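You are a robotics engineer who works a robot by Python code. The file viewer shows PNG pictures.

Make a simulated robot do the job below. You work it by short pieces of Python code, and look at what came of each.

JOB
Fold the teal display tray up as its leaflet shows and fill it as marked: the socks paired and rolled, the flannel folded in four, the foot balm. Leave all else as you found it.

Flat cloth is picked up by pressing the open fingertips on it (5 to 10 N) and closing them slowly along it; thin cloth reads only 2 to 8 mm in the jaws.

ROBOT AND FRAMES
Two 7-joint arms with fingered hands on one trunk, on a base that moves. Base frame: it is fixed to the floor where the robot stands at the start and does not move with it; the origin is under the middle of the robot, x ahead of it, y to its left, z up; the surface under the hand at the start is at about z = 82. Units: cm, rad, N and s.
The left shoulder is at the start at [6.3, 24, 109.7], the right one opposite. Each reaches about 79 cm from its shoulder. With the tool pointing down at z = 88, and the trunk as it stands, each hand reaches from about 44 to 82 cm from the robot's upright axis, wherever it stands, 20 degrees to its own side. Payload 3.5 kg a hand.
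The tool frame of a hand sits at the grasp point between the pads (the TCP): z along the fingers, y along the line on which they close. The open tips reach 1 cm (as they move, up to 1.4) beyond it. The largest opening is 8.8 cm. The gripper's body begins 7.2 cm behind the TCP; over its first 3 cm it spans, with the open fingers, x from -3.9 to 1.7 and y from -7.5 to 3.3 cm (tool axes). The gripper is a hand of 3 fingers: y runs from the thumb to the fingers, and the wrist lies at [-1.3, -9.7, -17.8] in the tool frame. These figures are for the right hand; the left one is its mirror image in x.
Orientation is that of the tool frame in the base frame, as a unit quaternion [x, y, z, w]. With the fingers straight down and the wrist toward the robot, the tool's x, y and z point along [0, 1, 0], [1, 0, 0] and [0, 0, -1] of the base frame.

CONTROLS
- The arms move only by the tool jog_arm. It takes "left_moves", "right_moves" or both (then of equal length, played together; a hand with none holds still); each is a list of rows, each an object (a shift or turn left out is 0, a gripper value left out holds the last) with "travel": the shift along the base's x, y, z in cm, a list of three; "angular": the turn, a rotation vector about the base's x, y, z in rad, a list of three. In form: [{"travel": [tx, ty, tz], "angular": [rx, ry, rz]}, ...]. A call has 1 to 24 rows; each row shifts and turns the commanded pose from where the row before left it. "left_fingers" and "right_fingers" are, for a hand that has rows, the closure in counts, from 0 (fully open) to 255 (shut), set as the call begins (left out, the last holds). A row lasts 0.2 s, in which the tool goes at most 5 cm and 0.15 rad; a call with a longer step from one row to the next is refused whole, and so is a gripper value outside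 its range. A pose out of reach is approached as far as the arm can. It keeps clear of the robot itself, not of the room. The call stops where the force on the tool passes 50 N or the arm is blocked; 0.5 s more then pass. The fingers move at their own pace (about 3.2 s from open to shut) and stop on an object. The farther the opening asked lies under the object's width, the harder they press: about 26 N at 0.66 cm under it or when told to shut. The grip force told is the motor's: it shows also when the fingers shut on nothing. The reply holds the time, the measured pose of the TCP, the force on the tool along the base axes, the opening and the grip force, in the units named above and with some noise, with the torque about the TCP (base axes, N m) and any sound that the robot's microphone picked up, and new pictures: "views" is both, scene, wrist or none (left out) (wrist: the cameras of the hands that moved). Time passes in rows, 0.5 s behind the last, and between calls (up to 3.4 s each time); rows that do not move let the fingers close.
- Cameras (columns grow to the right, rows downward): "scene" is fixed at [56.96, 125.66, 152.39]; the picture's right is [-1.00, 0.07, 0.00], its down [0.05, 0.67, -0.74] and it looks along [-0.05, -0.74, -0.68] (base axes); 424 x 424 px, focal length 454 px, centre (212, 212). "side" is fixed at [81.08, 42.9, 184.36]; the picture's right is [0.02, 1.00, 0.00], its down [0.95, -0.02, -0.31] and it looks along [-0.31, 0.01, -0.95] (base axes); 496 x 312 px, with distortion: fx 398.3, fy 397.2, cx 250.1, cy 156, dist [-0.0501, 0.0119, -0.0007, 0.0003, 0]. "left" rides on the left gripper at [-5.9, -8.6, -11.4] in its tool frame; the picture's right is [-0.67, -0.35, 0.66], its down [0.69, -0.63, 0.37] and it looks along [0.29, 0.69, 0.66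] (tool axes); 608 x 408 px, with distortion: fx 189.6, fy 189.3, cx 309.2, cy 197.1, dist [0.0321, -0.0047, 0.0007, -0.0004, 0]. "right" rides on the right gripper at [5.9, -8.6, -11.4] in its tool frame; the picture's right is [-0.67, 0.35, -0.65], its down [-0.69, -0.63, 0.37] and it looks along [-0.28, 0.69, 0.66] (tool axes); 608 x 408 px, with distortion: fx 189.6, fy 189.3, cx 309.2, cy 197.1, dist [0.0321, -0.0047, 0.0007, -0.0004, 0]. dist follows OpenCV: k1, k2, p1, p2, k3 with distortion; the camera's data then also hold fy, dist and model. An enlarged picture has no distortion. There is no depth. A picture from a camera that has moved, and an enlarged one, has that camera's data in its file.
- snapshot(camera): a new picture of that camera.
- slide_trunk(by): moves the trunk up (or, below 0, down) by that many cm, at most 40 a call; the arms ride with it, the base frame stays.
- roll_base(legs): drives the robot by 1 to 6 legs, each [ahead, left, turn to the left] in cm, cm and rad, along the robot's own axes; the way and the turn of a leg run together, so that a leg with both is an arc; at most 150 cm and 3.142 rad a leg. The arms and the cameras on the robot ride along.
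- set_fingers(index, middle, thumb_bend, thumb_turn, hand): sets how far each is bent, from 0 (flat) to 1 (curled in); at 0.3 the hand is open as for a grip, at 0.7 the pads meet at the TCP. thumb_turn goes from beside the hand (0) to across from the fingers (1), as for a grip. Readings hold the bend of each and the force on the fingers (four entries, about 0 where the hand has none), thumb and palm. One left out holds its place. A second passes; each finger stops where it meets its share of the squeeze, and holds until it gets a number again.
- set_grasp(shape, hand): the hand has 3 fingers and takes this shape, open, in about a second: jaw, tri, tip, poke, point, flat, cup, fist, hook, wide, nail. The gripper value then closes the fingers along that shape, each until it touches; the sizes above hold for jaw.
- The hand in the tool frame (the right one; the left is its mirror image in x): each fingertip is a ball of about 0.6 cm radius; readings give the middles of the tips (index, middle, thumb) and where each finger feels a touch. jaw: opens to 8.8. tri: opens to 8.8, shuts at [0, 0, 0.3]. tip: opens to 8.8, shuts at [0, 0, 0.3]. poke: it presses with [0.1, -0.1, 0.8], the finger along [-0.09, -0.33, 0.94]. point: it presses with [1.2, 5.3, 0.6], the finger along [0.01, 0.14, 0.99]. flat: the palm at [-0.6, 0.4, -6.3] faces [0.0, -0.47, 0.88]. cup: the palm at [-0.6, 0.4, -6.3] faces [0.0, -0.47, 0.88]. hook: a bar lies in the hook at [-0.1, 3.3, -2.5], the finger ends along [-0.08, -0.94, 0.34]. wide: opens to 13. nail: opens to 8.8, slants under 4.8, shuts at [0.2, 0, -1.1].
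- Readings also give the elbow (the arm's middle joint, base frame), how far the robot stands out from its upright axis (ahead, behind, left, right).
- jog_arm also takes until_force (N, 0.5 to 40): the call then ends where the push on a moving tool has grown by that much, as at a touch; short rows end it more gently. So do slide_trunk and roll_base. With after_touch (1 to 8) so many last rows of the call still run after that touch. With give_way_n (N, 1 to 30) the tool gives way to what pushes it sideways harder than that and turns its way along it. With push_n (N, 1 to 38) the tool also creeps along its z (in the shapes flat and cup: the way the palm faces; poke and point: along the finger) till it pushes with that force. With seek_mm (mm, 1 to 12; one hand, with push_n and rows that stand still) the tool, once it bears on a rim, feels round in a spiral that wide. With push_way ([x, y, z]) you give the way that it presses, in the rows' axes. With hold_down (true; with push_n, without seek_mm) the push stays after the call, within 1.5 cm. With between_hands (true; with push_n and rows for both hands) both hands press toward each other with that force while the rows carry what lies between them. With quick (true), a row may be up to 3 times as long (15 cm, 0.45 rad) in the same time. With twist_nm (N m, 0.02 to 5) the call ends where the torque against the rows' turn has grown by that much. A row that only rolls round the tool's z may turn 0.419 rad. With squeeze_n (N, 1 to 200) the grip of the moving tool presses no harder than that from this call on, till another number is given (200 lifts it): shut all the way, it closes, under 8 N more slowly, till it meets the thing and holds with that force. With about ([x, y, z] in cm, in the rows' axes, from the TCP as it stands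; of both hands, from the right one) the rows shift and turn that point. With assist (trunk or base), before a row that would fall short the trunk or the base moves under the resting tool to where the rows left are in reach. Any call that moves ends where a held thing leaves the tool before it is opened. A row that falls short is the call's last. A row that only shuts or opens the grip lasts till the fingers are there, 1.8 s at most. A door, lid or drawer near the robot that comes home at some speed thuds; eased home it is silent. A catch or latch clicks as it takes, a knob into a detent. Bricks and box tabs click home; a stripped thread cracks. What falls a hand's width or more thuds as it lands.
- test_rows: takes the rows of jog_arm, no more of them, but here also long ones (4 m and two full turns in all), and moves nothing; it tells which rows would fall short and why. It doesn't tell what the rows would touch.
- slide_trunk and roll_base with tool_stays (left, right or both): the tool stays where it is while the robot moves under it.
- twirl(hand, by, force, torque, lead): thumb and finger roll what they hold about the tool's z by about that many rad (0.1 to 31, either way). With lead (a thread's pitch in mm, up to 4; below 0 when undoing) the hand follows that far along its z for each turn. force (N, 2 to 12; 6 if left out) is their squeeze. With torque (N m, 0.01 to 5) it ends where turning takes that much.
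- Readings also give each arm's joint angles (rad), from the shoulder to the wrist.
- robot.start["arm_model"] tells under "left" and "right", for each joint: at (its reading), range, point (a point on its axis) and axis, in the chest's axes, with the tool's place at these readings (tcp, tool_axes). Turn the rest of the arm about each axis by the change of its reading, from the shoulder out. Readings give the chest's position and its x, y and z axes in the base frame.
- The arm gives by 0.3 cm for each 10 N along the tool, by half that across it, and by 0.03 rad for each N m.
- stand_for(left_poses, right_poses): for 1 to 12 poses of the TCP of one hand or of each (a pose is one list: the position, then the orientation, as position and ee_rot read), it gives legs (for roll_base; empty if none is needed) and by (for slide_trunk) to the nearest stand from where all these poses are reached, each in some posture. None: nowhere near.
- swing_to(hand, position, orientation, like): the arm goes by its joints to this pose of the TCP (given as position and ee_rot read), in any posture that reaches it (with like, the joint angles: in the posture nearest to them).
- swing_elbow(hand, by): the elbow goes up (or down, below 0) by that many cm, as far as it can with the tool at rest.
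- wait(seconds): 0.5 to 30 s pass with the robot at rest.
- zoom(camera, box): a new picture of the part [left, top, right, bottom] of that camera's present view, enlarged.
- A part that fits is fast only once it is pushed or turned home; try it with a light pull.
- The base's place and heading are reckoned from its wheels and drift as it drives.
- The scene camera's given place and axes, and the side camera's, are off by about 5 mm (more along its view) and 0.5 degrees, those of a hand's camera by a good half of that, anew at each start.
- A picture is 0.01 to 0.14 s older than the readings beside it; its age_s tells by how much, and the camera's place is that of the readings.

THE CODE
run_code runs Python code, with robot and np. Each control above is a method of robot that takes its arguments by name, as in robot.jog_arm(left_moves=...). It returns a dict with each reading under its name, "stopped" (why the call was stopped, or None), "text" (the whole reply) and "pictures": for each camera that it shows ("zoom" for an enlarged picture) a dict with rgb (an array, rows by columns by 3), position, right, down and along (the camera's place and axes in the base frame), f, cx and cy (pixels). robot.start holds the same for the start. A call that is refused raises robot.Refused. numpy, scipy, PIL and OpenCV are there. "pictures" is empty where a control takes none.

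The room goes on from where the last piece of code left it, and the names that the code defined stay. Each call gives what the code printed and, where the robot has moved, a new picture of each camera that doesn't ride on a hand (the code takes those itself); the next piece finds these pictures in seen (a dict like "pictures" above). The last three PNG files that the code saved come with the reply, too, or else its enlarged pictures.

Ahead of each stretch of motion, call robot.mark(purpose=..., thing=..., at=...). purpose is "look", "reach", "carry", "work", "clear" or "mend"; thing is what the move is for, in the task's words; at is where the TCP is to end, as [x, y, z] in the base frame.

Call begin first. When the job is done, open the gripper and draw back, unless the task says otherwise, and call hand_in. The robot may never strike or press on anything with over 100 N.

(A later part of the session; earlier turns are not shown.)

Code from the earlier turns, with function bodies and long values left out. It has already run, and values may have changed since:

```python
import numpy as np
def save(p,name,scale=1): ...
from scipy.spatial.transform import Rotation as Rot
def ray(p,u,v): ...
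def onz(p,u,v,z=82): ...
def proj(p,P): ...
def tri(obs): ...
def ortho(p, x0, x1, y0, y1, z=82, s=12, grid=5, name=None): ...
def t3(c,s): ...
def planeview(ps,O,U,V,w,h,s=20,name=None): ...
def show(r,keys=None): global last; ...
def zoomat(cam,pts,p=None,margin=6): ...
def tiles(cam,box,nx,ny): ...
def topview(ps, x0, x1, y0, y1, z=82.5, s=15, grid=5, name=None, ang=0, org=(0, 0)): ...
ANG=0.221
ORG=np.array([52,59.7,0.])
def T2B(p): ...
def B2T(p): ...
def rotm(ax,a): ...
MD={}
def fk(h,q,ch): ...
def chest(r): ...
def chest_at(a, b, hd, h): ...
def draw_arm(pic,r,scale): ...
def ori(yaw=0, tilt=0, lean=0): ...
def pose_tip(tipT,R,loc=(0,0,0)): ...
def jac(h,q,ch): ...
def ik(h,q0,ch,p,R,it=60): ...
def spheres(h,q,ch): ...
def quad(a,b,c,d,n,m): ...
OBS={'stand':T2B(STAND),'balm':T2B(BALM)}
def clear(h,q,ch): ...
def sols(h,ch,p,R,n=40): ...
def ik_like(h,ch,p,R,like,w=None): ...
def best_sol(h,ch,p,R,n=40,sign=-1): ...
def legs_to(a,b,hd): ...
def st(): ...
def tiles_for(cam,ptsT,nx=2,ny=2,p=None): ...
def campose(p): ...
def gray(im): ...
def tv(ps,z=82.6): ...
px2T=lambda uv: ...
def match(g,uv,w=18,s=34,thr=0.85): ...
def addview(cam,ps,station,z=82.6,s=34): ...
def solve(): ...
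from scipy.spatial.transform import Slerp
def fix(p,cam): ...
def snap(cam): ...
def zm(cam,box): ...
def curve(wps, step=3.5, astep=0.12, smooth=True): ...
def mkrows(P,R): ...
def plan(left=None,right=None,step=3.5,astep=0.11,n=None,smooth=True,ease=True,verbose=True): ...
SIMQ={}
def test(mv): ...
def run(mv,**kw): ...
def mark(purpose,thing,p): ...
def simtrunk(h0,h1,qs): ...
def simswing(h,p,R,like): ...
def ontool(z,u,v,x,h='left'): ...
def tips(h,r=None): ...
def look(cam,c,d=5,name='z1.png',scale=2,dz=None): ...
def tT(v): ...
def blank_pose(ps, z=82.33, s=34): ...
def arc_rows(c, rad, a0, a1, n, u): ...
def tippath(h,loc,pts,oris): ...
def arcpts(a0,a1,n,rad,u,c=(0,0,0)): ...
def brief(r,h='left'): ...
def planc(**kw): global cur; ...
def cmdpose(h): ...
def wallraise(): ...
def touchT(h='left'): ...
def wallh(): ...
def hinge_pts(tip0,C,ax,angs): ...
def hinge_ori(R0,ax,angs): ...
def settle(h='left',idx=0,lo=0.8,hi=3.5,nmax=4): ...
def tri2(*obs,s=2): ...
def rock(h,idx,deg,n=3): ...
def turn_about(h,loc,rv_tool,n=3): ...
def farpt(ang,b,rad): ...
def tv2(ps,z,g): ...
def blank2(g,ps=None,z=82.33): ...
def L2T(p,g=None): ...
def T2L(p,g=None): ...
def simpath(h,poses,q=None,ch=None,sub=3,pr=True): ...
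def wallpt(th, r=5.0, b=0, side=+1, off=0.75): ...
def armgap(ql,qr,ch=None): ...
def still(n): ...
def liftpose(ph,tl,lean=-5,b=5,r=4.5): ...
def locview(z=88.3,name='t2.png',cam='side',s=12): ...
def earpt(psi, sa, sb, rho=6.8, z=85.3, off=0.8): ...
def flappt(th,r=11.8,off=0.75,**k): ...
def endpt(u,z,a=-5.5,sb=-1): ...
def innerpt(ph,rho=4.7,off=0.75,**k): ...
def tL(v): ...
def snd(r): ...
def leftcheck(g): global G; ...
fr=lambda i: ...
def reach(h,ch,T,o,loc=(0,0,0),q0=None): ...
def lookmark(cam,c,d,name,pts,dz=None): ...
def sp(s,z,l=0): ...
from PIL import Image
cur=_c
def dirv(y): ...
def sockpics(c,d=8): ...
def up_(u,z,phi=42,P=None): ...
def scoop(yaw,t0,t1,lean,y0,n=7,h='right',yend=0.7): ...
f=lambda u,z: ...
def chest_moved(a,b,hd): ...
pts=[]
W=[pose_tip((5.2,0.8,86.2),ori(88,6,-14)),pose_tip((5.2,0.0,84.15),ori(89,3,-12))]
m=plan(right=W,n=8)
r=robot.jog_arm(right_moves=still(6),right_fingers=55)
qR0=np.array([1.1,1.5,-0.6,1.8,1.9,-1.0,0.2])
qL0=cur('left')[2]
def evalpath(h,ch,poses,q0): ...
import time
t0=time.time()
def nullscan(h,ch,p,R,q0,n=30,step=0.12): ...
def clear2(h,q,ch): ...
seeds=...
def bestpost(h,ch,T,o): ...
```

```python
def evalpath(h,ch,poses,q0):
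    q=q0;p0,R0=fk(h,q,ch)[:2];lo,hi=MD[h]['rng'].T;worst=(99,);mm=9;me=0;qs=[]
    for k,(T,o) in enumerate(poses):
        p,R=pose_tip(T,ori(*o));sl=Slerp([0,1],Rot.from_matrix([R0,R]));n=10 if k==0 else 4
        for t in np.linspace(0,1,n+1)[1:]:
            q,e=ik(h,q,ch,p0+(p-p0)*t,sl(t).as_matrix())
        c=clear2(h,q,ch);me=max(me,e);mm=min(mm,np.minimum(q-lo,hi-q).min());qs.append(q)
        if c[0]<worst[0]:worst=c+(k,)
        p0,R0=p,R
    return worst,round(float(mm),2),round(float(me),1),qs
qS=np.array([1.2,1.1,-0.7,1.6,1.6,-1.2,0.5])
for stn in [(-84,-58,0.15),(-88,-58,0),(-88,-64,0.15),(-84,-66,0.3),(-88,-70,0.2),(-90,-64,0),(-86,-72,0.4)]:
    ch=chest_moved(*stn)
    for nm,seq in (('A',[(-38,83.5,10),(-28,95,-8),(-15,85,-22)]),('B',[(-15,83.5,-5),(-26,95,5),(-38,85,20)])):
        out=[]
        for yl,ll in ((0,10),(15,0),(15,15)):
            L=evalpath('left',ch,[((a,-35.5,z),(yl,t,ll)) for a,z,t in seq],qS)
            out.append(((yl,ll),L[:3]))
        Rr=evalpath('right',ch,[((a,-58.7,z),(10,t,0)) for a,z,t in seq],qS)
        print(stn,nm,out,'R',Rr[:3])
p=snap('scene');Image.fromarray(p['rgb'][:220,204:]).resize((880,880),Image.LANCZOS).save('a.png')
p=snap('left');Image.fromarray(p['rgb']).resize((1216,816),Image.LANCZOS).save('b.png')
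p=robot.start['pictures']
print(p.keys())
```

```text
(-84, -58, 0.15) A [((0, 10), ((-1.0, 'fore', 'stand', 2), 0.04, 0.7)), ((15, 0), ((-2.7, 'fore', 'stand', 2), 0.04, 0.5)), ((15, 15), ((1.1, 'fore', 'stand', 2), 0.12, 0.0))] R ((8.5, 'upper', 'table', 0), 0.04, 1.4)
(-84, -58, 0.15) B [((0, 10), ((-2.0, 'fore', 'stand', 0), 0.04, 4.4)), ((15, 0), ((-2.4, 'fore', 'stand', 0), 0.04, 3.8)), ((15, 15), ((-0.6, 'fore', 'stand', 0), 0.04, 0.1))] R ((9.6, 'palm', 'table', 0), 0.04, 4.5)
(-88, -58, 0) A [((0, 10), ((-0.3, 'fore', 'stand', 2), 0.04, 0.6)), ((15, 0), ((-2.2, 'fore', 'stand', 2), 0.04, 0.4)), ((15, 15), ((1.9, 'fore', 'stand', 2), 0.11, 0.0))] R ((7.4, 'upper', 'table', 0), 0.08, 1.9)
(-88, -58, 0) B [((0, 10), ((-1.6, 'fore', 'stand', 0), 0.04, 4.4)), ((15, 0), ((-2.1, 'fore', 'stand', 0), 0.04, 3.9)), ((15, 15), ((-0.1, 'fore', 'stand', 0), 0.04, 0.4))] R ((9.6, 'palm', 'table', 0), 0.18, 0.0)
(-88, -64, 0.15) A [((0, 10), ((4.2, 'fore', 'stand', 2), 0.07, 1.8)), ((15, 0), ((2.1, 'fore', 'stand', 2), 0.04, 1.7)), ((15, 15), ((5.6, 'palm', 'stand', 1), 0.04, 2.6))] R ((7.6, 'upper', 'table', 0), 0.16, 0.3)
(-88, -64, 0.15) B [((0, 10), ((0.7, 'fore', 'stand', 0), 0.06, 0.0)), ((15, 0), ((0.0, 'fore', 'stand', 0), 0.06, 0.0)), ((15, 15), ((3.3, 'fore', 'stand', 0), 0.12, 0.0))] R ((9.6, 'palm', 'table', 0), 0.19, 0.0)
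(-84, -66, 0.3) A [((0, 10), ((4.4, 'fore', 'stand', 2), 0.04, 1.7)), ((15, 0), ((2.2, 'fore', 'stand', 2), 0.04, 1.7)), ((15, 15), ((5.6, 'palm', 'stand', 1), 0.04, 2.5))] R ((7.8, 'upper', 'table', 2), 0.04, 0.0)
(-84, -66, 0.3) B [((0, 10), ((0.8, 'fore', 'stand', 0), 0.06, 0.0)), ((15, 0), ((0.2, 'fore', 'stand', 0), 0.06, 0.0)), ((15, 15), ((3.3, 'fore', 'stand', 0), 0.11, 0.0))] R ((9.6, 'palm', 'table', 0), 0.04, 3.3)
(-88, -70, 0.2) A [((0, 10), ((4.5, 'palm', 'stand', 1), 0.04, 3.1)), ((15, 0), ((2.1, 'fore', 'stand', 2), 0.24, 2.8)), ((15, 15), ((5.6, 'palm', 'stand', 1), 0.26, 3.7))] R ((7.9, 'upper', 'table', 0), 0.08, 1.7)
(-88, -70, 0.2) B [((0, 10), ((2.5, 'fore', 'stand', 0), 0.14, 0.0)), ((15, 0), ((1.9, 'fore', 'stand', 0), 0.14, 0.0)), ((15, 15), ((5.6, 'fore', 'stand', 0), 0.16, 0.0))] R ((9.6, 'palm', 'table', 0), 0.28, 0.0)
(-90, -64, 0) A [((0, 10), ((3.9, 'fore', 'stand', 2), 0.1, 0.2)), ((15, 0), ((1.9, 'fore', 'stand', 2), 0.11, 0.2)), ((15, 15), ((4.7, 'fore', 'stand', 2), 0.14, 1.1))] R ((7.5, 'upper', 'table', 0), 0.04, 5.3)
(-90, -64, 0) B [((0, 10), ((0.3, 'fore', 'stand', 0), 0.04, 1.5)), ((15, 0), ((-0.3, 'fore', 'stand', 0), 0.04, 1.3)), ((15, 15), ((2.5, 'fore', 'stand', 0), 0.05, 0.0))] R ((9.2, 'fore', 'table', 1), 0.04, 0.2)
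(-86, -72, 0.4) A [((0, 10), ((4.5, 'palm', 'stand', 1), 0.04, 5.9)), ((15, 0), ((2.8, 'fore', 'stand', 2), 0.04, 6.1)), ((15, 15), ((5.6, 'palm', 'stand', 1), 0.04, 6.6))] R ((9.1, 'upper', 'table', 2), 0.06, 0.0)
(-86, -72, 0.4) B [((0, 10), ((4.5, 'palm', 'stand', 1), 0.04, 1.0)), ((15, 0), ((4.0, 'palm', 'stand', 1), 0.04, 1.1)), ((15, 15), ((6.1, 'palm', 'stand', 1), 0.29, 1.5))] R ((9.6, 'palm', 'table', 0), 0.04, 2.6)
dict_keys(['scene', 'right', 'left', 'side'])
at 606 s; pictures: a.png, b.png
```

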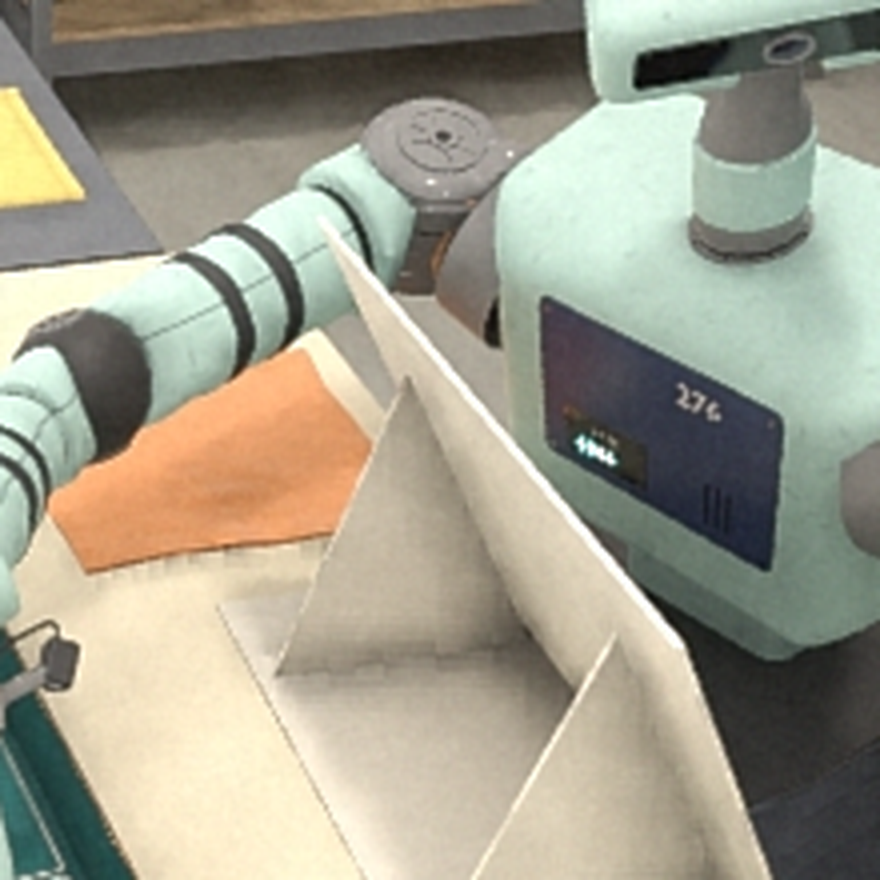

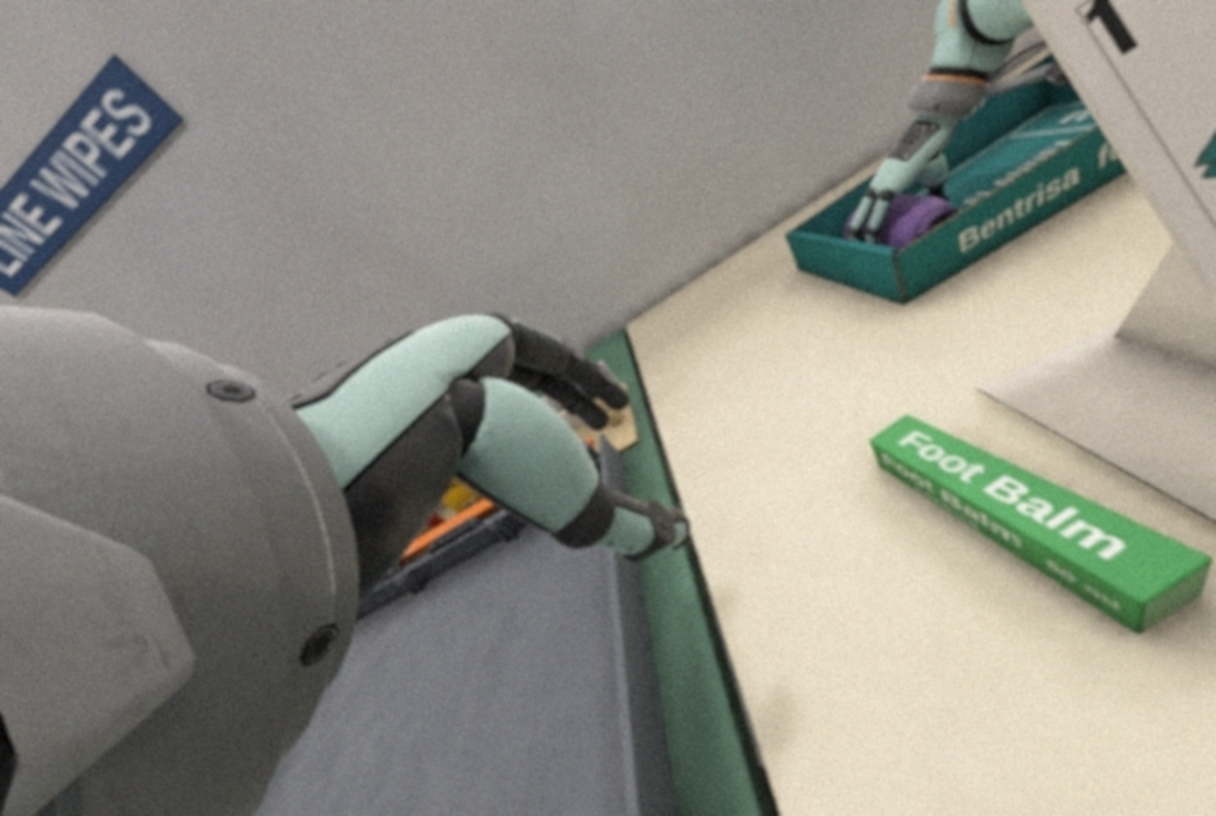

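```python
seq=[(-15.5,83.4,-4),(-26,93,2),(-36.5,84.5,12)]
for stn in [(-88,-70,0.2),(-90,-70,0.2),(-90,-70,0.1),(-92,-70,0.15),(-90,-75,0.2),(-90,-75,0.1),(-88,-75,0.25),(-88,-78,0.15)]:
    ch=chest_moved(*stn)
    out=[]
    for yl,ll in ((8,6),(12,12)):
        L=evalpath('left',ch,[((a,-36.6,z),(yl,t,ll)) for a,z,t in seq],qS)
        out.append(((yl,ll),L[:3],np.round(L[3][0],1),np.round(L[3][2],1)))
    Rr=evalpath('right',ch,[((a,-57.8,z),(8,t,0)) for a,z,t in seq],qS)
    print(stn,out,'R',Rr[:3],np.round(Rr[3][0],1),np.round(Rr[3][2],1))
ps=[fix(robot.start['pictures']['scene'],'scene')]
topview(ps,-150,-30,-150,10,z=0,s=5,grid=20,name='a.png',ang=ANG,org=ORG)
topview([snap('scene')],-150,-30,-150,10,z=0,s=5,grid=20,name='b.png',ang=ANG,org=ORG)
topview([snap('side')],-150,-30,-150,10,z=0,s=5,grid=20,name='c.png',ang=ANG,org=ORG)
```

```text
(-88, -70, 0.2) [((8, 6), ((3.1, 'fore', 'stand', 0), 0.26, 0.0), array([ 1.7,  0.6, -0.9,  0.8,  1.4, -1.5,  0.9]), array([ 1.3,  1.3, -0.8,  2.3,  1.2, -1.7,  1.7])), ((12, 12), ((4.9, 'fore', 'stand', 0), 0.27, 0.0), array([ 1.7,  0.6, -1. ,  0.8,  1.3, -1.6,  1. ]), array([ 1.4,  1.2, -0.9,  2.2,  1.3, -1.9,  1.8]))] R ((9.5, 'palm', 'table', 0), 0.43, 0.0) [ 1.8  0.4 -1.   0.9  1.3 -1.6  1.4] [ 1.7  0.6 -1.2  2.   1.5 -2.3  2.6]
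(-90, -70, 0.2) [((8, 6), ((4.3, 'fore', 'stand', 0), 0.34, 0.0), array([ 1.8,  0.5, -0.9,  0.6,  1.3, -1.4,  0.7]), array([ 1.3,  1.3, -0.8,  2.2,  1.2, -1.7,  1.6])), ((12, 12), ((6.4, 'fore', 'stand', 0), 0.35, 0.0), array([ 1.8,  0.5, -1. ,  0.5,  1.3, -1.4,  0.8]), array([ 1.4,  1.2, -0.9,  2.2,  1.2, -1.9,  1.8]))] R ((9.5, 'palm', 'table', 0), 0.52, 0.0) [ 1.8  0.4 -1.   0.8  1.3 -1.5  1.3] [ 1.7  0.6 -1.2  2.   1.4 -2.2  2.5]
(-90, -70, 0.1) [((8, 6), ((3.0, 'fore', 'stand', 0), 0.25, 0.0), array([ 1.6,  0.8, -0.9,  0.9,  1.4, -1.5,  0.9]), array([ 1.2,  1.5, -0.8,  2.3,  1.2, -1.6,  1.7])), ((12, 12), ((4.8, 'fore', 'stand', 0), 0.26, 0.0), array([ 1.7,  0.7, -0.9,  0.9,  1.3, -1.6,  1. ]), array([ 1.3,  1.4, -0.9,  2.3,  1.3, -1.9,  1.8]))] R ((9.1, 'fore', 'table', 1), 0.04, 0.2) [ 2.   0.  -1.   0.2  1.3 -1.3  0.9] [ 1.  -0.3 -0.4  1.8  0.2 -2.2  1.2]
(-92, -70, 0.15) [((8, 6), ((4.8, 'fore', 'stand', 0), 0.37, 0.0), array([ 1.8,  0.5, -0.9,  0.4,  1.3, -1.3,  0.6]), array([ 1.3,  1.3, -0.8,  2.1,  1.2, -1.6,  1.6])), ((12, 12), ((6.4, 'palm', 'stand', 1), 0.27, 0.0), array([ 1.8,  0.4, -0.9,  0.3,  1.3, -1.3,  0.7]), array([ 1.3,  1.2, -0.9,  2.1,  1.2, -1.9,  1.8]))] R ((9.5, 'palm', 'table', 0), 0.04, 0.6) [ 2.   0.1 -1.   0.1  1.3 -1.2  0.8] [ 1.  -0.4 -0.3  1.8  0.2 -2.2  1.1]
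(-90, -75, 0.2) [((8, 6), ((5.3, 'fore', 'stand', 0), 0.39, 0.0), array([ 1.8,  0.6, -0.9,  0.5,  1.4, -1.3,  0.5]), array([ 1.2,  1.4, -0.8,  2.1,  1.2, -1.5,  1.5])), ((12, 12), ((6.4, 'palm', 'stand', 1), 0.38, 0.0), array([ 1.8,  0.5, -0.9,  0.4,  1.3, -1.4,  0.6]), array([ 1.3,  1.3, -0.8,  2.1,  1.2, -1.7,  1.6]))] R ((9.1, 'fore', 'table', 2), 0.04, 0.3) [ 2.   0.1 -1.   0.2  1.3 -1.3  1. ] [ 1.  -0.4 -0.3  1.8  0.2 -2.2  1.3]
(-90, -75, 0.1) [((8, 6), ((4.3, 'fore', 'stand', 0), 0.31, 0.0), array([ 1.6,  0.8, -0.9,  0.8,  1.4, -1.4,  0.7]), array([ 1. ,  1.6, -0.7,  2.2,  1.2, -1.3,  1.5])), ((12, 12), ((6.0, 'fore', 'stand', 0), 0.3, 0.0), array([ 1.6,  0.8, -0.9,  0.8,  1.3, -1.5,  0.8]), array([ 1.2,  1.5, -0.8,  2.2,  1.2, -1.6,  1.7]))] R ((8.8, 'fore', 'table', 2), 0.04, 2.6) [ 1.9  0.1 -1.1  0.4  1.3 -1.3  1.2] [ 1.1 -0.4 -0.4  1.7  0.3 -2.2  1.3]
(-88, -75, 0.25) [((8, 6), ((4.8, 'fore', 'stand', 0), 0.36, 0.0), array([ 1.7,  0.6, -0.9,  0.6,  1.4, -1.4,  0.6]), array([ 1.2,  1.3, -0.8,  2.2,  1.2, -1.5,  1.5])), ((12, 12), ((6.4, 'palm', 'stand', 1), 0.35, 0.0), array([ 1.8,  0.5, -0.9,  0.6,  1.3, -1.4,  0.7]), array([ 1.3,  1.3, -0.9,  2.2,  1.2, -1.7,  1.6]))] R ((9.5, 'palm', 'table', 0), 0.4, 0.0) [ 1.8  0.3 -1.   0.8  1.3 -1.6  1.4] [ 1.8  0.5 -1.2  1.9  1.5 -2.3  2.6]
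(-88, -78, 0.15) [((8, 6), ((4.5, 'fore', 'stand', 0), 0.32, 0.0), array([ 1.6,  0.8, -0.9,  0.8,  1.4, -1.4,  0.7]), array([ 1. ,  1.6, -0.7,  2.2,  1.2, -1.3,  1.4])), ((12, 12), ((6.3, 'fore', 'stand', 0), 0.3, 0.0), array([ 1.6,  0.8, -0.9,  0.8,  1.3, -1.5,  0.8]), array([ 1.1,  1.5, -0.8,  2.2,  1.2, -1.5,  1.6]))] R ((7.5, 'fore', 'table', 2), 0.04, 1.8) [ 2.  -0.1 -1.   0.1  1.3 -1.3  1. ] [ 1.1 -0.4 -0.5  1.7  0.3 -2.3  1.5]
at 606 s; pictures: a.png, b.png, c.png
```

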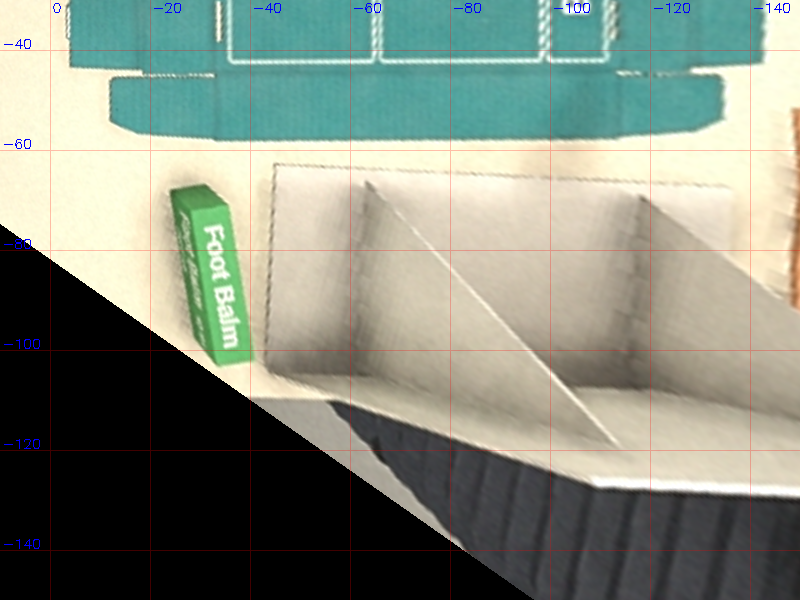

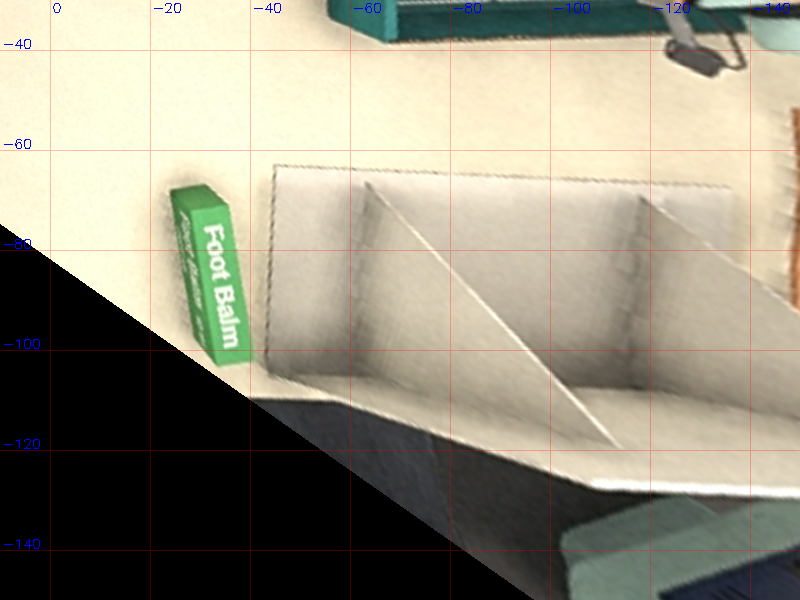

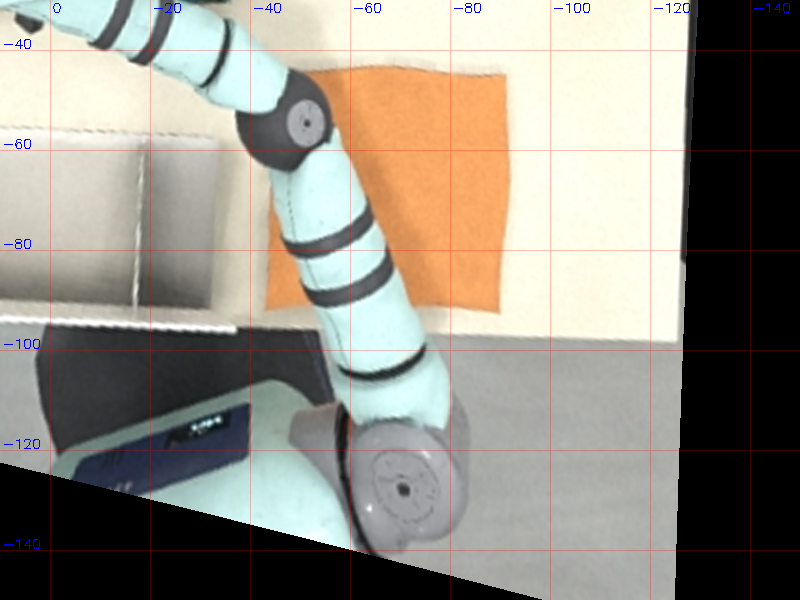

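```python
for k,nm in (('right','a.png'),('left','b.png')):
    topview([fix(robot.start['pictures'][k],k)],-130,-20,-130,10,z=0,s=5,grid=20,name=nm,ang=ANG,org=ORG)
S2=(-89,-72,0.23)
ch=chest_moved(*S2)
L=evalpath('left',ch,[((a,-36.6,z),(10,t,10)) for a,z,t in seq],qS);Rr=evalpath('right',ch,[((a,-57.8,z),(8,t,0)) for a,z,t in seq],qS)
print(L[:3],Rr[:3],[armgap(a,b,ch) for a,b in zip(L[3],Rr[3])])
Rr=evalpath('right',ch,[((a,-57.8,z),(14,t,-5)) for a,z,t in seq],qS);print(Rr[:3],[armgap(a,b,ch) for a,b in zip(L[3],Rr[3])])
W=[pose_tip((5.0,-0.3,91),ori(89,3,-12)),pose_tip((3.5,-3,97),ori(78,3,-10))]
m=plan(right=W,n=9)
for t in np.linspace(0,1,9):
    s_=np.array([-60.81,-27.45,0.323])*(1-t)+np.array(S2)*t;c_=chest_moved(*s_)
    print(np.round(s_,1),clear('right',SIMQ['right'],c_),clear('left',cur('left')[2],c_),B2T(fk('left',cur('left')[2],c_)[0]),B2T(fk('right',SIMQ['right'],c_)[0]))
```

```text
((5.8, 'fore', 'stand', 0), 0.35, 0.0) ((9.5, 'palm', 'table', 0), 0.46, 0.0) [(3.2, 'cam', 'cam'), (3.2, 'cam', 'cam'), (3.2, 'cam', 'cam')]
((9.5, 'palm', 'table', 0), 0.53, 0.0) [(3.4, 'cam', 'cam'), (3.5, 'cam', 'cam'), (3.6, 'cam', 'cam')]
 sim right 9 rows; worst (3.5, 'palm', 'tray', 1) margin 0.79 err 0.02 q [ 1.87  0.55 -0.84  1.11  1.76 -1.5   0.26] elb [-11.63 -37.4  103.55]
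[-60.8 -27.4   0.3] (7.3, 'upper', 'stand') (19.1, 'upper', 'table') [-29.62  35.15 102.96] [ 3.49 -2.99 97.  ]
[-64.3 -33.    0.3] (11.6, 'fore', 'stand') (17.0, 'palm', 'stand') [-32.42  29.22 102.96] [ 0.24 -9.31 97.  ]
[-67.9 -38.6   0.3] (9.6, 'cam', 'stand') (13.2, 'palm', 'stand') [-35.22  23.27 102.96] [ -3.01 -15.63  97.  ]
[-71.4 -44.2   0.3] (6.6, 'cam', 'stand') (11.6, 'palm', 'stand') [-38.03  17.32 102.96] [ -6.27 -21.95  97.  ]
[-74.9 -49.7   0.3] (6.8, 'cam', 'stand') (12.9, 'palm', 'stand') [-40.84  11.36 102.96] [ -9.54 -28.28  97.  ]
[-78.4 -55.3   0.3] (11.2, 'palm', 'stand') (15.1, 'palm', 'stand') [-43.66   5.39 102.96] [-12.82 -34.61  97.  ]
[-82.  -60.9   0.3] (12.7, 'palm', 'stand') (17.3, 'palm', 'stand') [-46.48  -0.59 102.96] [-16.11 -40.94  97.  ]
[-85.5 -66.4   0.2] (15.4, 'upper', 'table') (19.5, 'palm', 'stand') [-49.3   -6.57 102.96] [-19.4  -47.28  97.  ]
[-89.  -72.    0.2] (15.7, 'upper', 'table') (21.7, 'palm', 'stand') [-52.13 -12.56 102.96] [-22.71 -53.62  97.  ]
at 606 s; pictures: a.png, b.png
```

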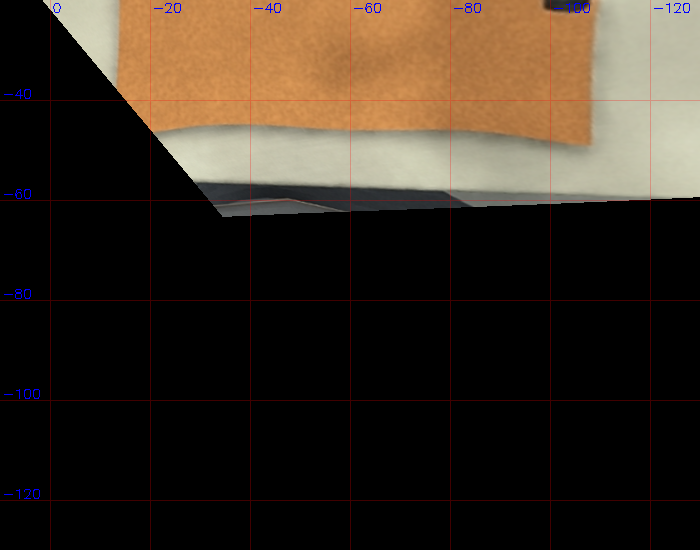

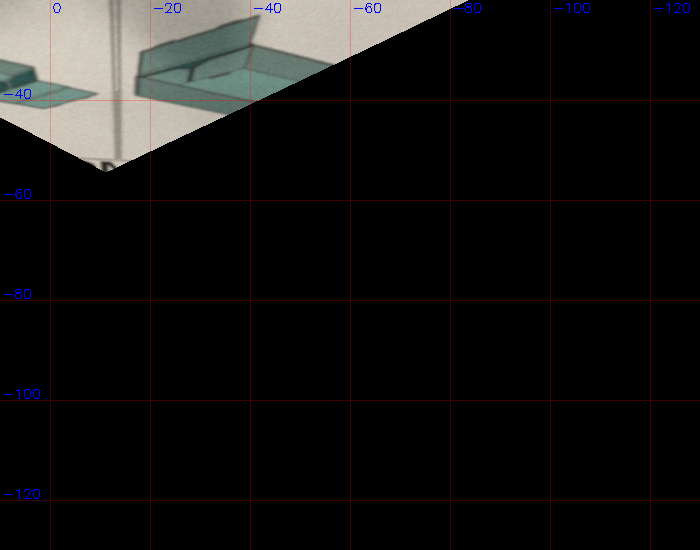

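```python
W=[pose_tip((5.1,-0.1,90.5),ori(89,3,-12)),pose_tip((5.6,-3.0,95.5),ori(80,2,-10)),pose_tip((6.3,-9,97),ori(62,0,-6))]
m=plan(right=W,n=12)
mid=(-76,-44,0.29)
ok=True
for A_,B_ in (((-60.81,-27.45,0.323),mid),(mid,S2)):
    for t in np.linspace(0,1,5):
        s_=np.array(A_)*(1-t)+np.array(B_)*t;c_=chest_moved(*s_)
        c1,c2=clear('right',SIMQ['right'],c_),clear('left',cur('left')[2],c_);print(np.round(s_,1),c1,c2);ok&=min(c1[0],c2[0])>4
mark('clear','socks',W[-1][0])
r=robot.jog_arm(**m);brief(r,'right')
def leg_between(A_,B_):
    dth=B_[2]-A_[2];d=Rot.from_euler('z',-(A_[2]+dth/2)).apply([B_[0]-A_[0],B_[1]-A_[1],0]);k=1 if abs(dth)<1e-3 else (dth/2)/np.sin(dth/2)
    return [float(d[0]*k),float(d[1]*k),float(dth)]
if ok:
    mark('reach','flannel',T2B((-19.6,-59.4,97)))
    r=robot.roll_base(legs=[legs_to(*mid),leg_between(mid,S2)]);brief(r,'right');st()
look('side',(5,-5,83),14,'a.png');look('scene',(5,0,85),9,'b.png')
```

```text
sim right 12 rows; worst (3.6, 'palm', 'tray', 1) margin 0.79 err 0.02 q [ 1.86  0.69 -0.88  1.18  1.78 -1.59  0.54] elb [-10.96 -41.26 104.28]
[-60.8 -27.4   0.3] (9.3, 'upper', 'stand') (19.1, 'upper', 'table')
[-64.6 -31.6   0.3] (13.2, 'upper', 'stand') (18.5, 'palm', 'stand')
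[-68.4 -35.7   0.3] (10.7, 'cam', 'stand') (16.1, 'palm', 'stand')
[-72.2 -39.9   0.3] (7.2, 'cam', 'stand') (15.0, 'palm', 'stand')
[-76.  -44.    0.3] (4.6, 'cam', 'stand') (15.5, 'palm', 'stand')
[-76.  -44.    0.3] (4.6, 'cam', 'stand') (15.5, 'palm', 'stand')
[-79.2 -51.    0.3] (9.7, 'cam', 'stand') (16.5, 'palm', 'stand')
[-82.5 -58.    0.3] (15.7, 'upper', 'table') (18.2, 'palm', 'stand')
[-85.8 -65.    0.2] (16.0, 'upper', 'table') (20.0, 'palm', 'stand')
[-89.  -72.    0.2] (16.4, 'upper', 'table') (21.7, 'palm', 'stand')
t 608.6 None tip [ 7.61 -5.2  96.7 ] [  4.34 -12.64  96.79] F [-0.65  0.76 -2.4 ] ff [0.0, 0.0, 0.0, 0.0, 0.0, 0.1] touch None ft [0.64, 4.07, 0.3] otherF [-0.41 -0.01 -0.4 ] []
t 612.4 None tip [-19.34 -56.55  96.75] [-23.27 -63.66  96.82] F [-0.29  0.07 -1.6 ] ff [0.0, 0.0, 0.0, 0.1, 0.1, 0.1] touch None ft [0.64, 4.07, 0.3] otherF [ 1.55  0.98 -2.7 ] []
 robot T [-89.64 -72.11] 0.228 trunk [-10.0, 35.5]
  left T [-52.87 -12.79 102.85] q [ 0.12  1.5   0.88  1.56  2.4  -1.61  0.35] elbT [-88.48 -16.1   99.  ] (22.2, 'palm', 'stand')
  right T [-21.07 -60.29  97.1 ] q [ 1.87  0.7  -0.9   1.2   1.78 -1.58  0.55] elbT [-41.34 -90.95 104.6 ] (16.7, 'upper', 'table')
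at 612 s; pictures: scene, side, a.png, b.png
```

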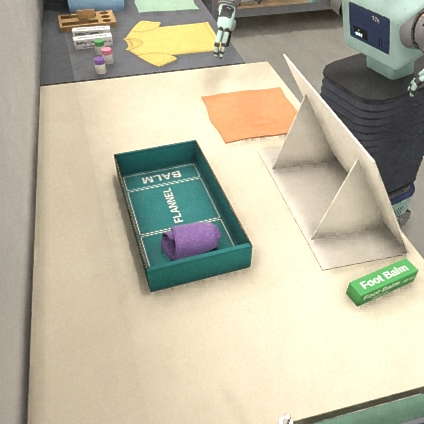

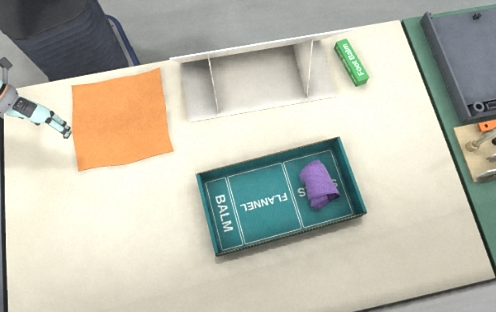

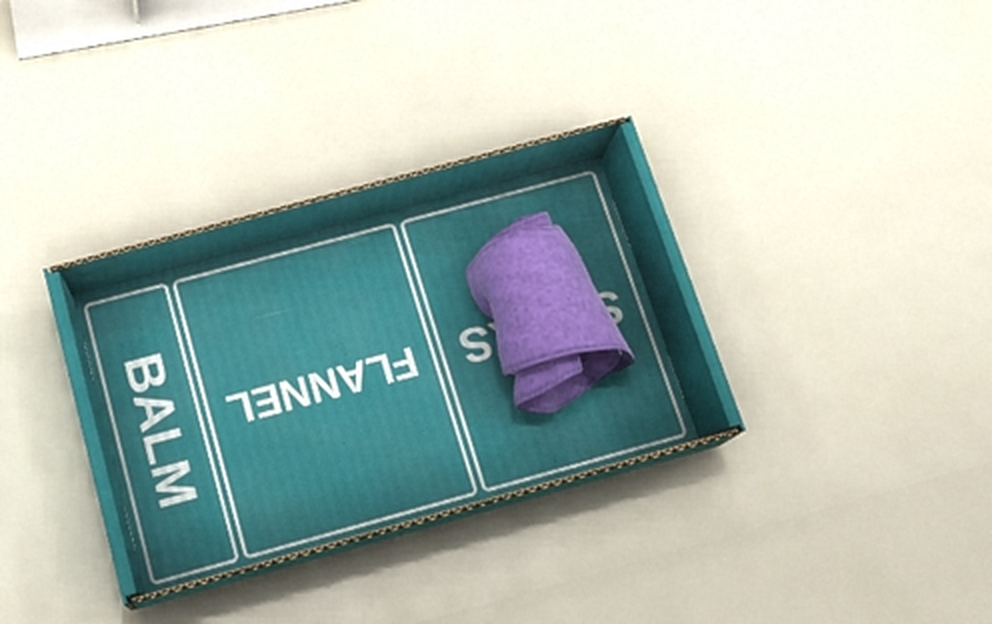

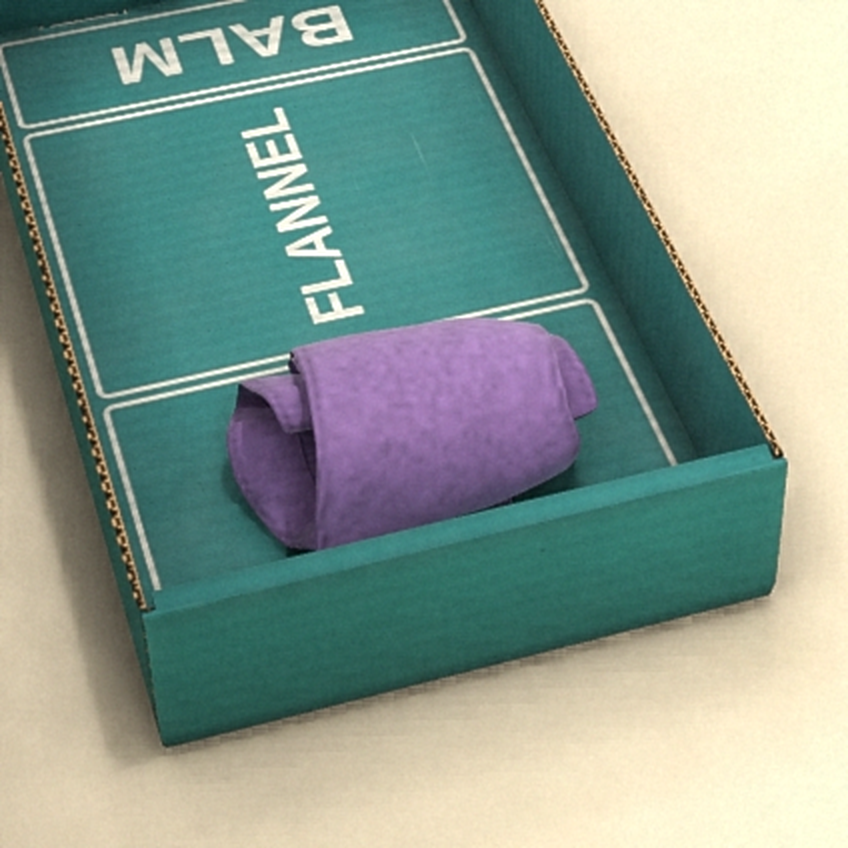

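```python
pr=snap('right')
topview([pr],-44,-8,-66,-26,z=82.3,s=25,grid=2,name='a.png',ang=ANG,org=ORG)
zs=look('side',(-26,-46,82),18,None,dz=1)
topview([zs],-44,-8,-66,-26,z=82.3,s=25,grid=2,name='b.png',ang=ANG,org=ORG)
look('scene',(-20,-45,82),12,'c.png',dz=1)
WL=[pose_tip((-47,-27,102),ori(-2,12,-5)),pose_tip((-36,-38,99),ori(8,4,6)),pose_tip((-24,-38.5,93),ori(10,-2,10)),pose_tip((-15,-36.8,88),ori(10,-4,10))]
WR=[pose_tip((-18,-59,93),ori(35,-2,-5)),pose_tip((-15,-57.6,88),ori(12,-4,-4))]
m=plan(left=WL,right=WR,n=18)
print(robot.test_rows(**m)['text'][:600])
```

```text
sim left 18 rows; worst (-1.5, 'palm', 'stand', 14) margin 0.04 err 33.41 q [-1.11  2.53  1.53  0.91  1.79 -1.28  0.98] elb [-68.06 -23.71 109.69]
 sim right 18 rows; worst (8.7, 'palm', 'table', 18) margin 0.56 err 0.02 q [ 1.95  0.34 -1.12  0.6   1.49 -1.54  1.14] elb [-43.42 -79.95 103.38]
left hand would fall short: row 18 (row 18: the arm is stretched; short by 0.5 cm and 0.0 rad; the last pose is in reach with the trunk moved by -5.0 cm; with assist the robot looks for a place from which the rows are in reach)
left fingertips at the last pose, as now bent (base frame): [[48.6, 21.3, 87.3], [48.1, 22.7, 87.5], [42.4, 19.3, 87.8]]
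right fingertips at the last pose, as now bent (base frame): [[53.5, 2.4, 87.3], [54.1, 1.1, 87.4], [46.4, -1.5, 87.9]]
at 612 s; pictures: scene, side, a.png, b.png, c.png
```

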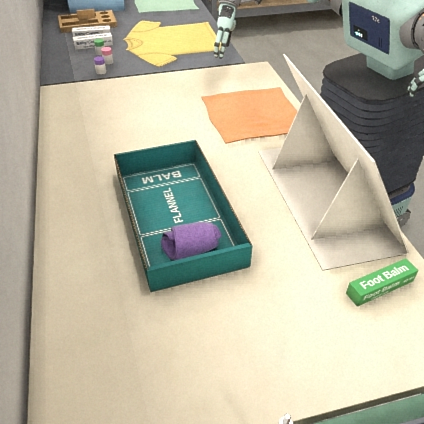

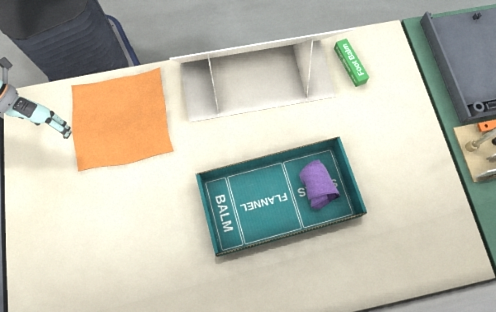

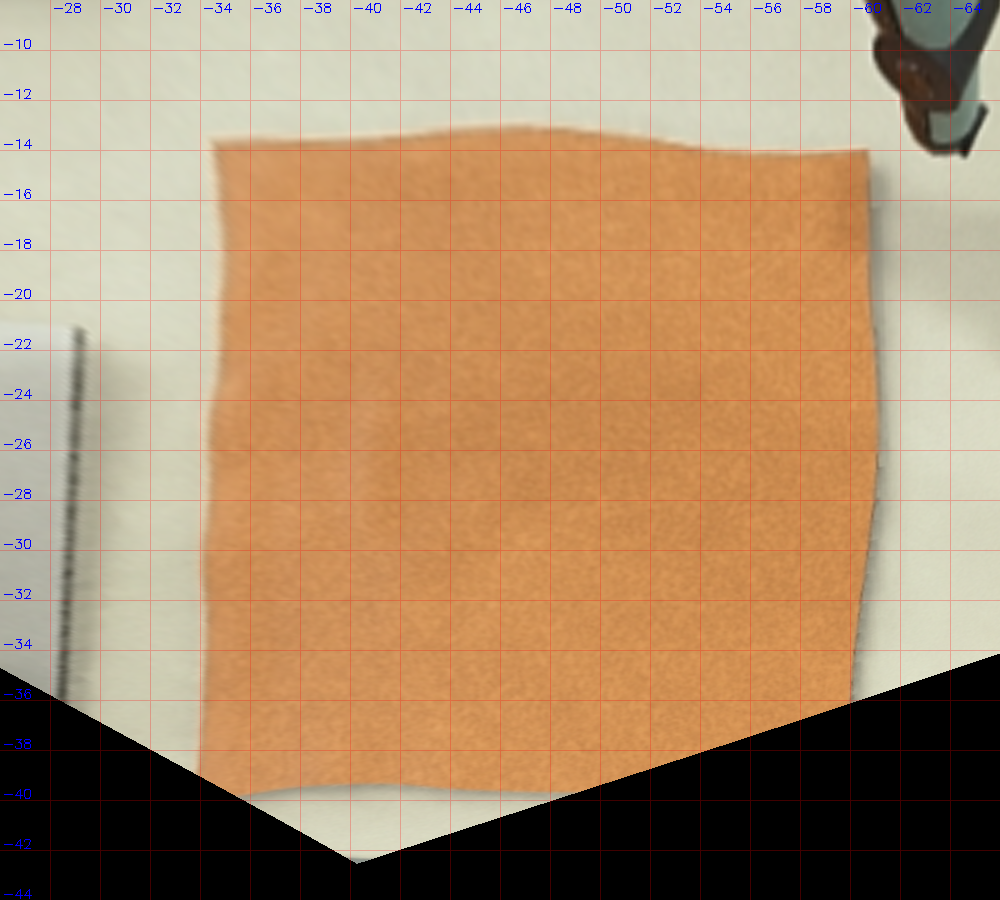

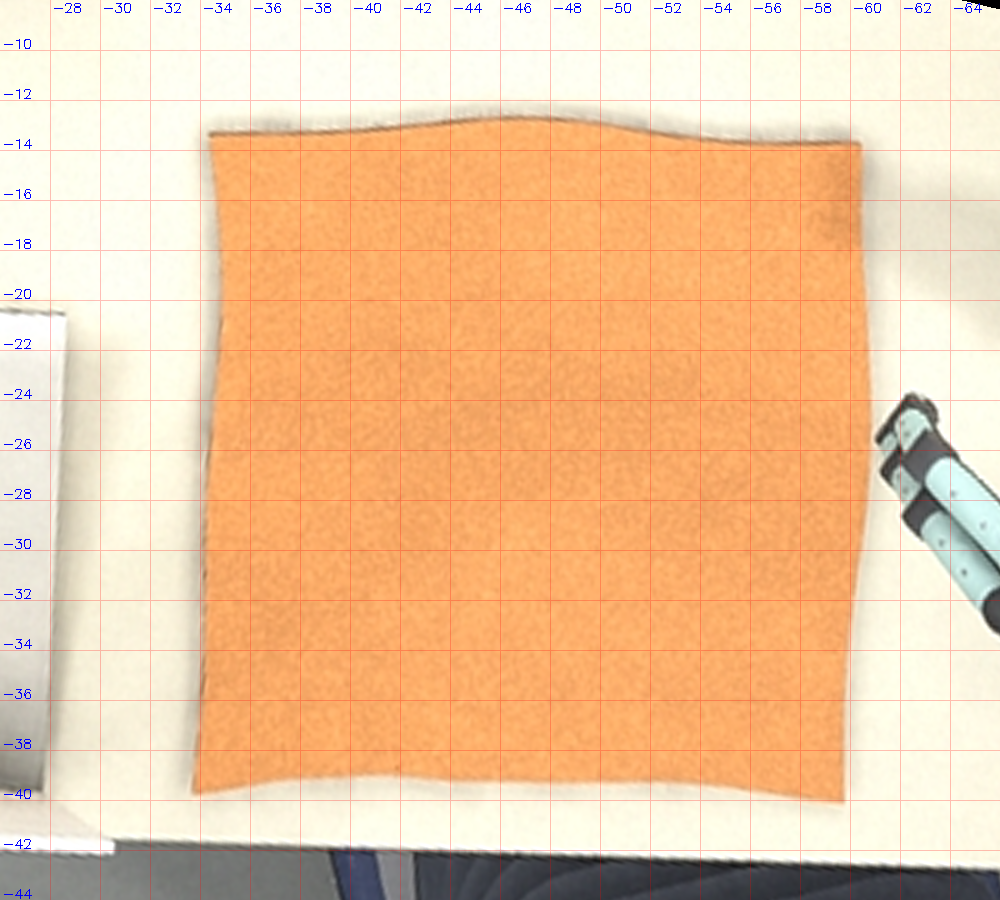

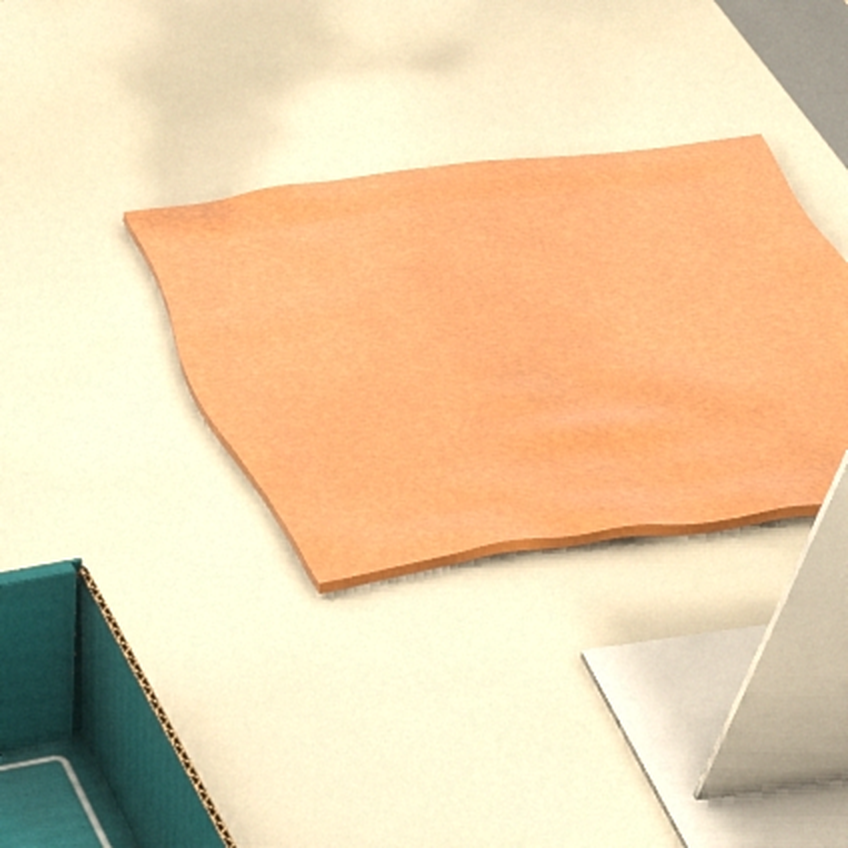

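```python
for o in [(10,-4,10),(10,-1,10),(10,-1,6),(10,0,8),(5,0,8),(10,2,10)]:
    WL=[pose_tip((-50,-27,101),ori(-2,12,-5)),pose_tip((-38,-39,97),ori(8,6,6)),pose_tip((-24,-38.5,92),ori(o[0],2,o[2])),pose_tip((-15.3,-37,87),ori(*o)),pose_tip((-15.0,-37,83.2),ori(*o))]
    m=plan(left=WL,n=20,verbose=False)
    print(o,robot.test_rows(**m)['text'][:130].replace('\n',' '),bestpost('left',chest(last),(-15,-37,83.2),o), evalpath('left',chest(last),[((-15,-37,83.2),o)],qS)[:4])
```

```text
(10, -4, 10) every row is in reach left fingertips at the last pose, as now bent (base frame): [[48.6, 21.1, 82.5], [48.2, 22.5, 82.8], [42.4,  ((8.3, 'fore', 'stand'), 0.25, array([ 1.88,  0.14,  1.22,  0.28, -0.73, -1.27,  0.28]), array([-52., -44., 101.])) ((7.1, 'fore', 'stand', 0), 0.26, 0.0, [array([ 1.85,  0.39, -0.93,  0.29,  1.3 , -1.29,  0.58])])
(10, -1, 10) every row is in reach left fingertips at the last pose, as now bent (base frame): [[48.6, 21.1, 82.7], [48.2, 22.5, 82.9], [42.4,  ((8.3, 'fore', 'stand'), 0.52, array([ 1.7 ,  0.13,  0.54,  0.56, -0.02, -1.44,  0.36]), array([-52., -45.,  96.])) ((6.5, 'fore', 'stand', 0), 0.53, 0.0, [array([ 1.76,  0.49, -0.93,  0.56,  1.24, -1.34,  0.74])])
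(10, -1, 6) every row is in reach left fingertips at the last pose, as now bent (base frame): [[48.6, 21.1, 82.7], [48.2, 22.4, 82.9], [42.4,  ((7.0, 'fore', 'stand'), 0.54, array([ 1.67,  0.18,  0.4 ,  0.57,  0.18, -1.47,  0.41]), array([-52., -43.,  96.])) ((5.4, 'fore', 'stand', 0), 0.54, 0.0, [array([ 1.75,  0.51, -0.9 ,  0.58,  1.28, -1.32,  0.72])])
(10, 0, 8) every row is in reach left fingertips at the last pose, as now bent (base frame): [[48.6, 21.1, 82.8], [48.2, 22.5, 82.9], [42.4,  ((7.6, 'fore', 'stand'), 0.56, array([ 1.65,  0.16,  0.39,  0.62,  0.16, -1.48,  0.41]), array([-52., -44.,  95.])) ((5.8, 'fore', 'stand', 0), 0.59, 0.0, [array([ 1.74,  0.52, -0.92,  0.62,  1.24, -1.33,  0.76])])
(5, 0, 8) every row is in reach left fingertips at the last pose, as now bent (base frame): [[48.7, 20.9, 82.8], [48.4, 22.2, 82.9], [42.3,  ((6.8, 'fore', 'stand'), 0.57, array([ 1.64,  0.16,  0.41,  0.64,  0.21, -1.48,  0.3 ]), array([-52., -44.,  95.])) ((5.1, 'fore', 'stand', 0), 0.61, 0.0, [array([ 1.72,  0.54, -0.9 ,  0.65,  1.28, -1.3 ,  0.65])])
(10, 2, 10) every row is in reach left fingertips at the last pose, as now bent (base frame): [[48.6, 21.2, 82.8], [48.2, 22.5, 83.1], [42.4,  ((8.3, 'fore', 'stand'), 0.37, array([ 1.74, -0.03,  1.02,  0.71, -0.46, -1.32,  0.14]), array([-52., -49.,  96.])) ((6.1, 'fore', 'stand', 0), 0.67, 0.0, [array([ 1.71,  0.54, -0.92,  0.71,  1.18, -1.33,  0.82])])
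at 612 s; pictures: scene, side
```

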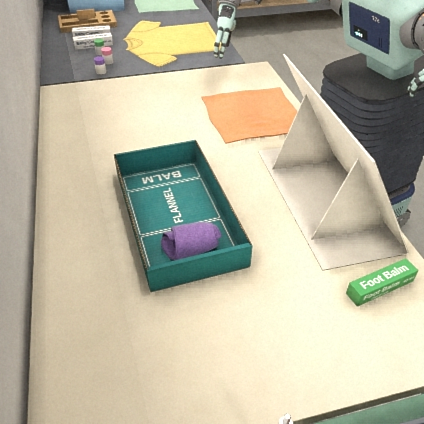

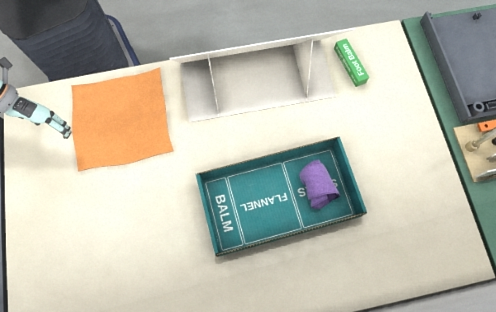

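```python
WL=[pose_tip((-50,-26,101),ori(-2,13,-5)),pose_tip((-43,-37,98.5),ori(6,8,3)),pose_tip((-33,-39.5,95.5),ori(9,3,7))]
WR=[pose_tip((-19.5,-60,95),ori(38,-1,-5)),pose_tip((-17.5,-59.3,92),ori(18,-1,-4))]
m=plan(left=WL,right=WR,n=14)
print(robot.test_rows(**m)['text'][:100])
mark('reach','flannel',T2B((-15,-37,83.2)))
r=robot.jog_arm(**m,left_fingers=158,right_fingers=158,views='wrist');brief(r,'left');st()
```

```text
sim left 14 rows; worst (6.4, 'palm', 'stand', 14) margin 0.04 err 3.31 q [-0.84  2.53  1.42  1.66  1.77 -1.34  1.35] elb [-68.99 -25.11 114.08]
 sim right 14 rows; worst (12.9, 'palm', 'table', 14) margin 0.96 err 0.02 q [ 1.93  0.56 -1.11  1.02  1.54 -1.64  1.26] elb [-41.65 -86.26 104.54]
every row is in reach
left fingertips at the last pose, as now bent (base frame): [[31.7, 14.7, 95.2
t 617.1 None tip [-30.57 -39.64  95.23] [-35.19 -39.82  95.12] F [-1.74 -0.43 -1.2 ] ff [0.0, 0.0, 0.0, 0.0, 0.0, 0.1] touch None ft [-0.52, 2.27, 0.24] otherF [-1.46  0.33 -2.2 ] []
 robot T [-89.63 -72.09] 0.228 trunk [-10.0, 35.5]
  left T [-32.9  -39.51  95.42] q [ 1.58  1.04 -0.7   1.83  1.69 -2.09  1.55] elbT [-61.78 -23.63 100.8 ] (9.3, 'palm', 'stand')
  right T [-17.38 -59.3   91.87] q [ 1.92  0.56 -1.1   1.04  1.54 -1.64  1.27] elbT [-41.65 -86.37 104.4 ] (12.8, 'palm', 'table')
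at 617 s; pictures: scene, side
```

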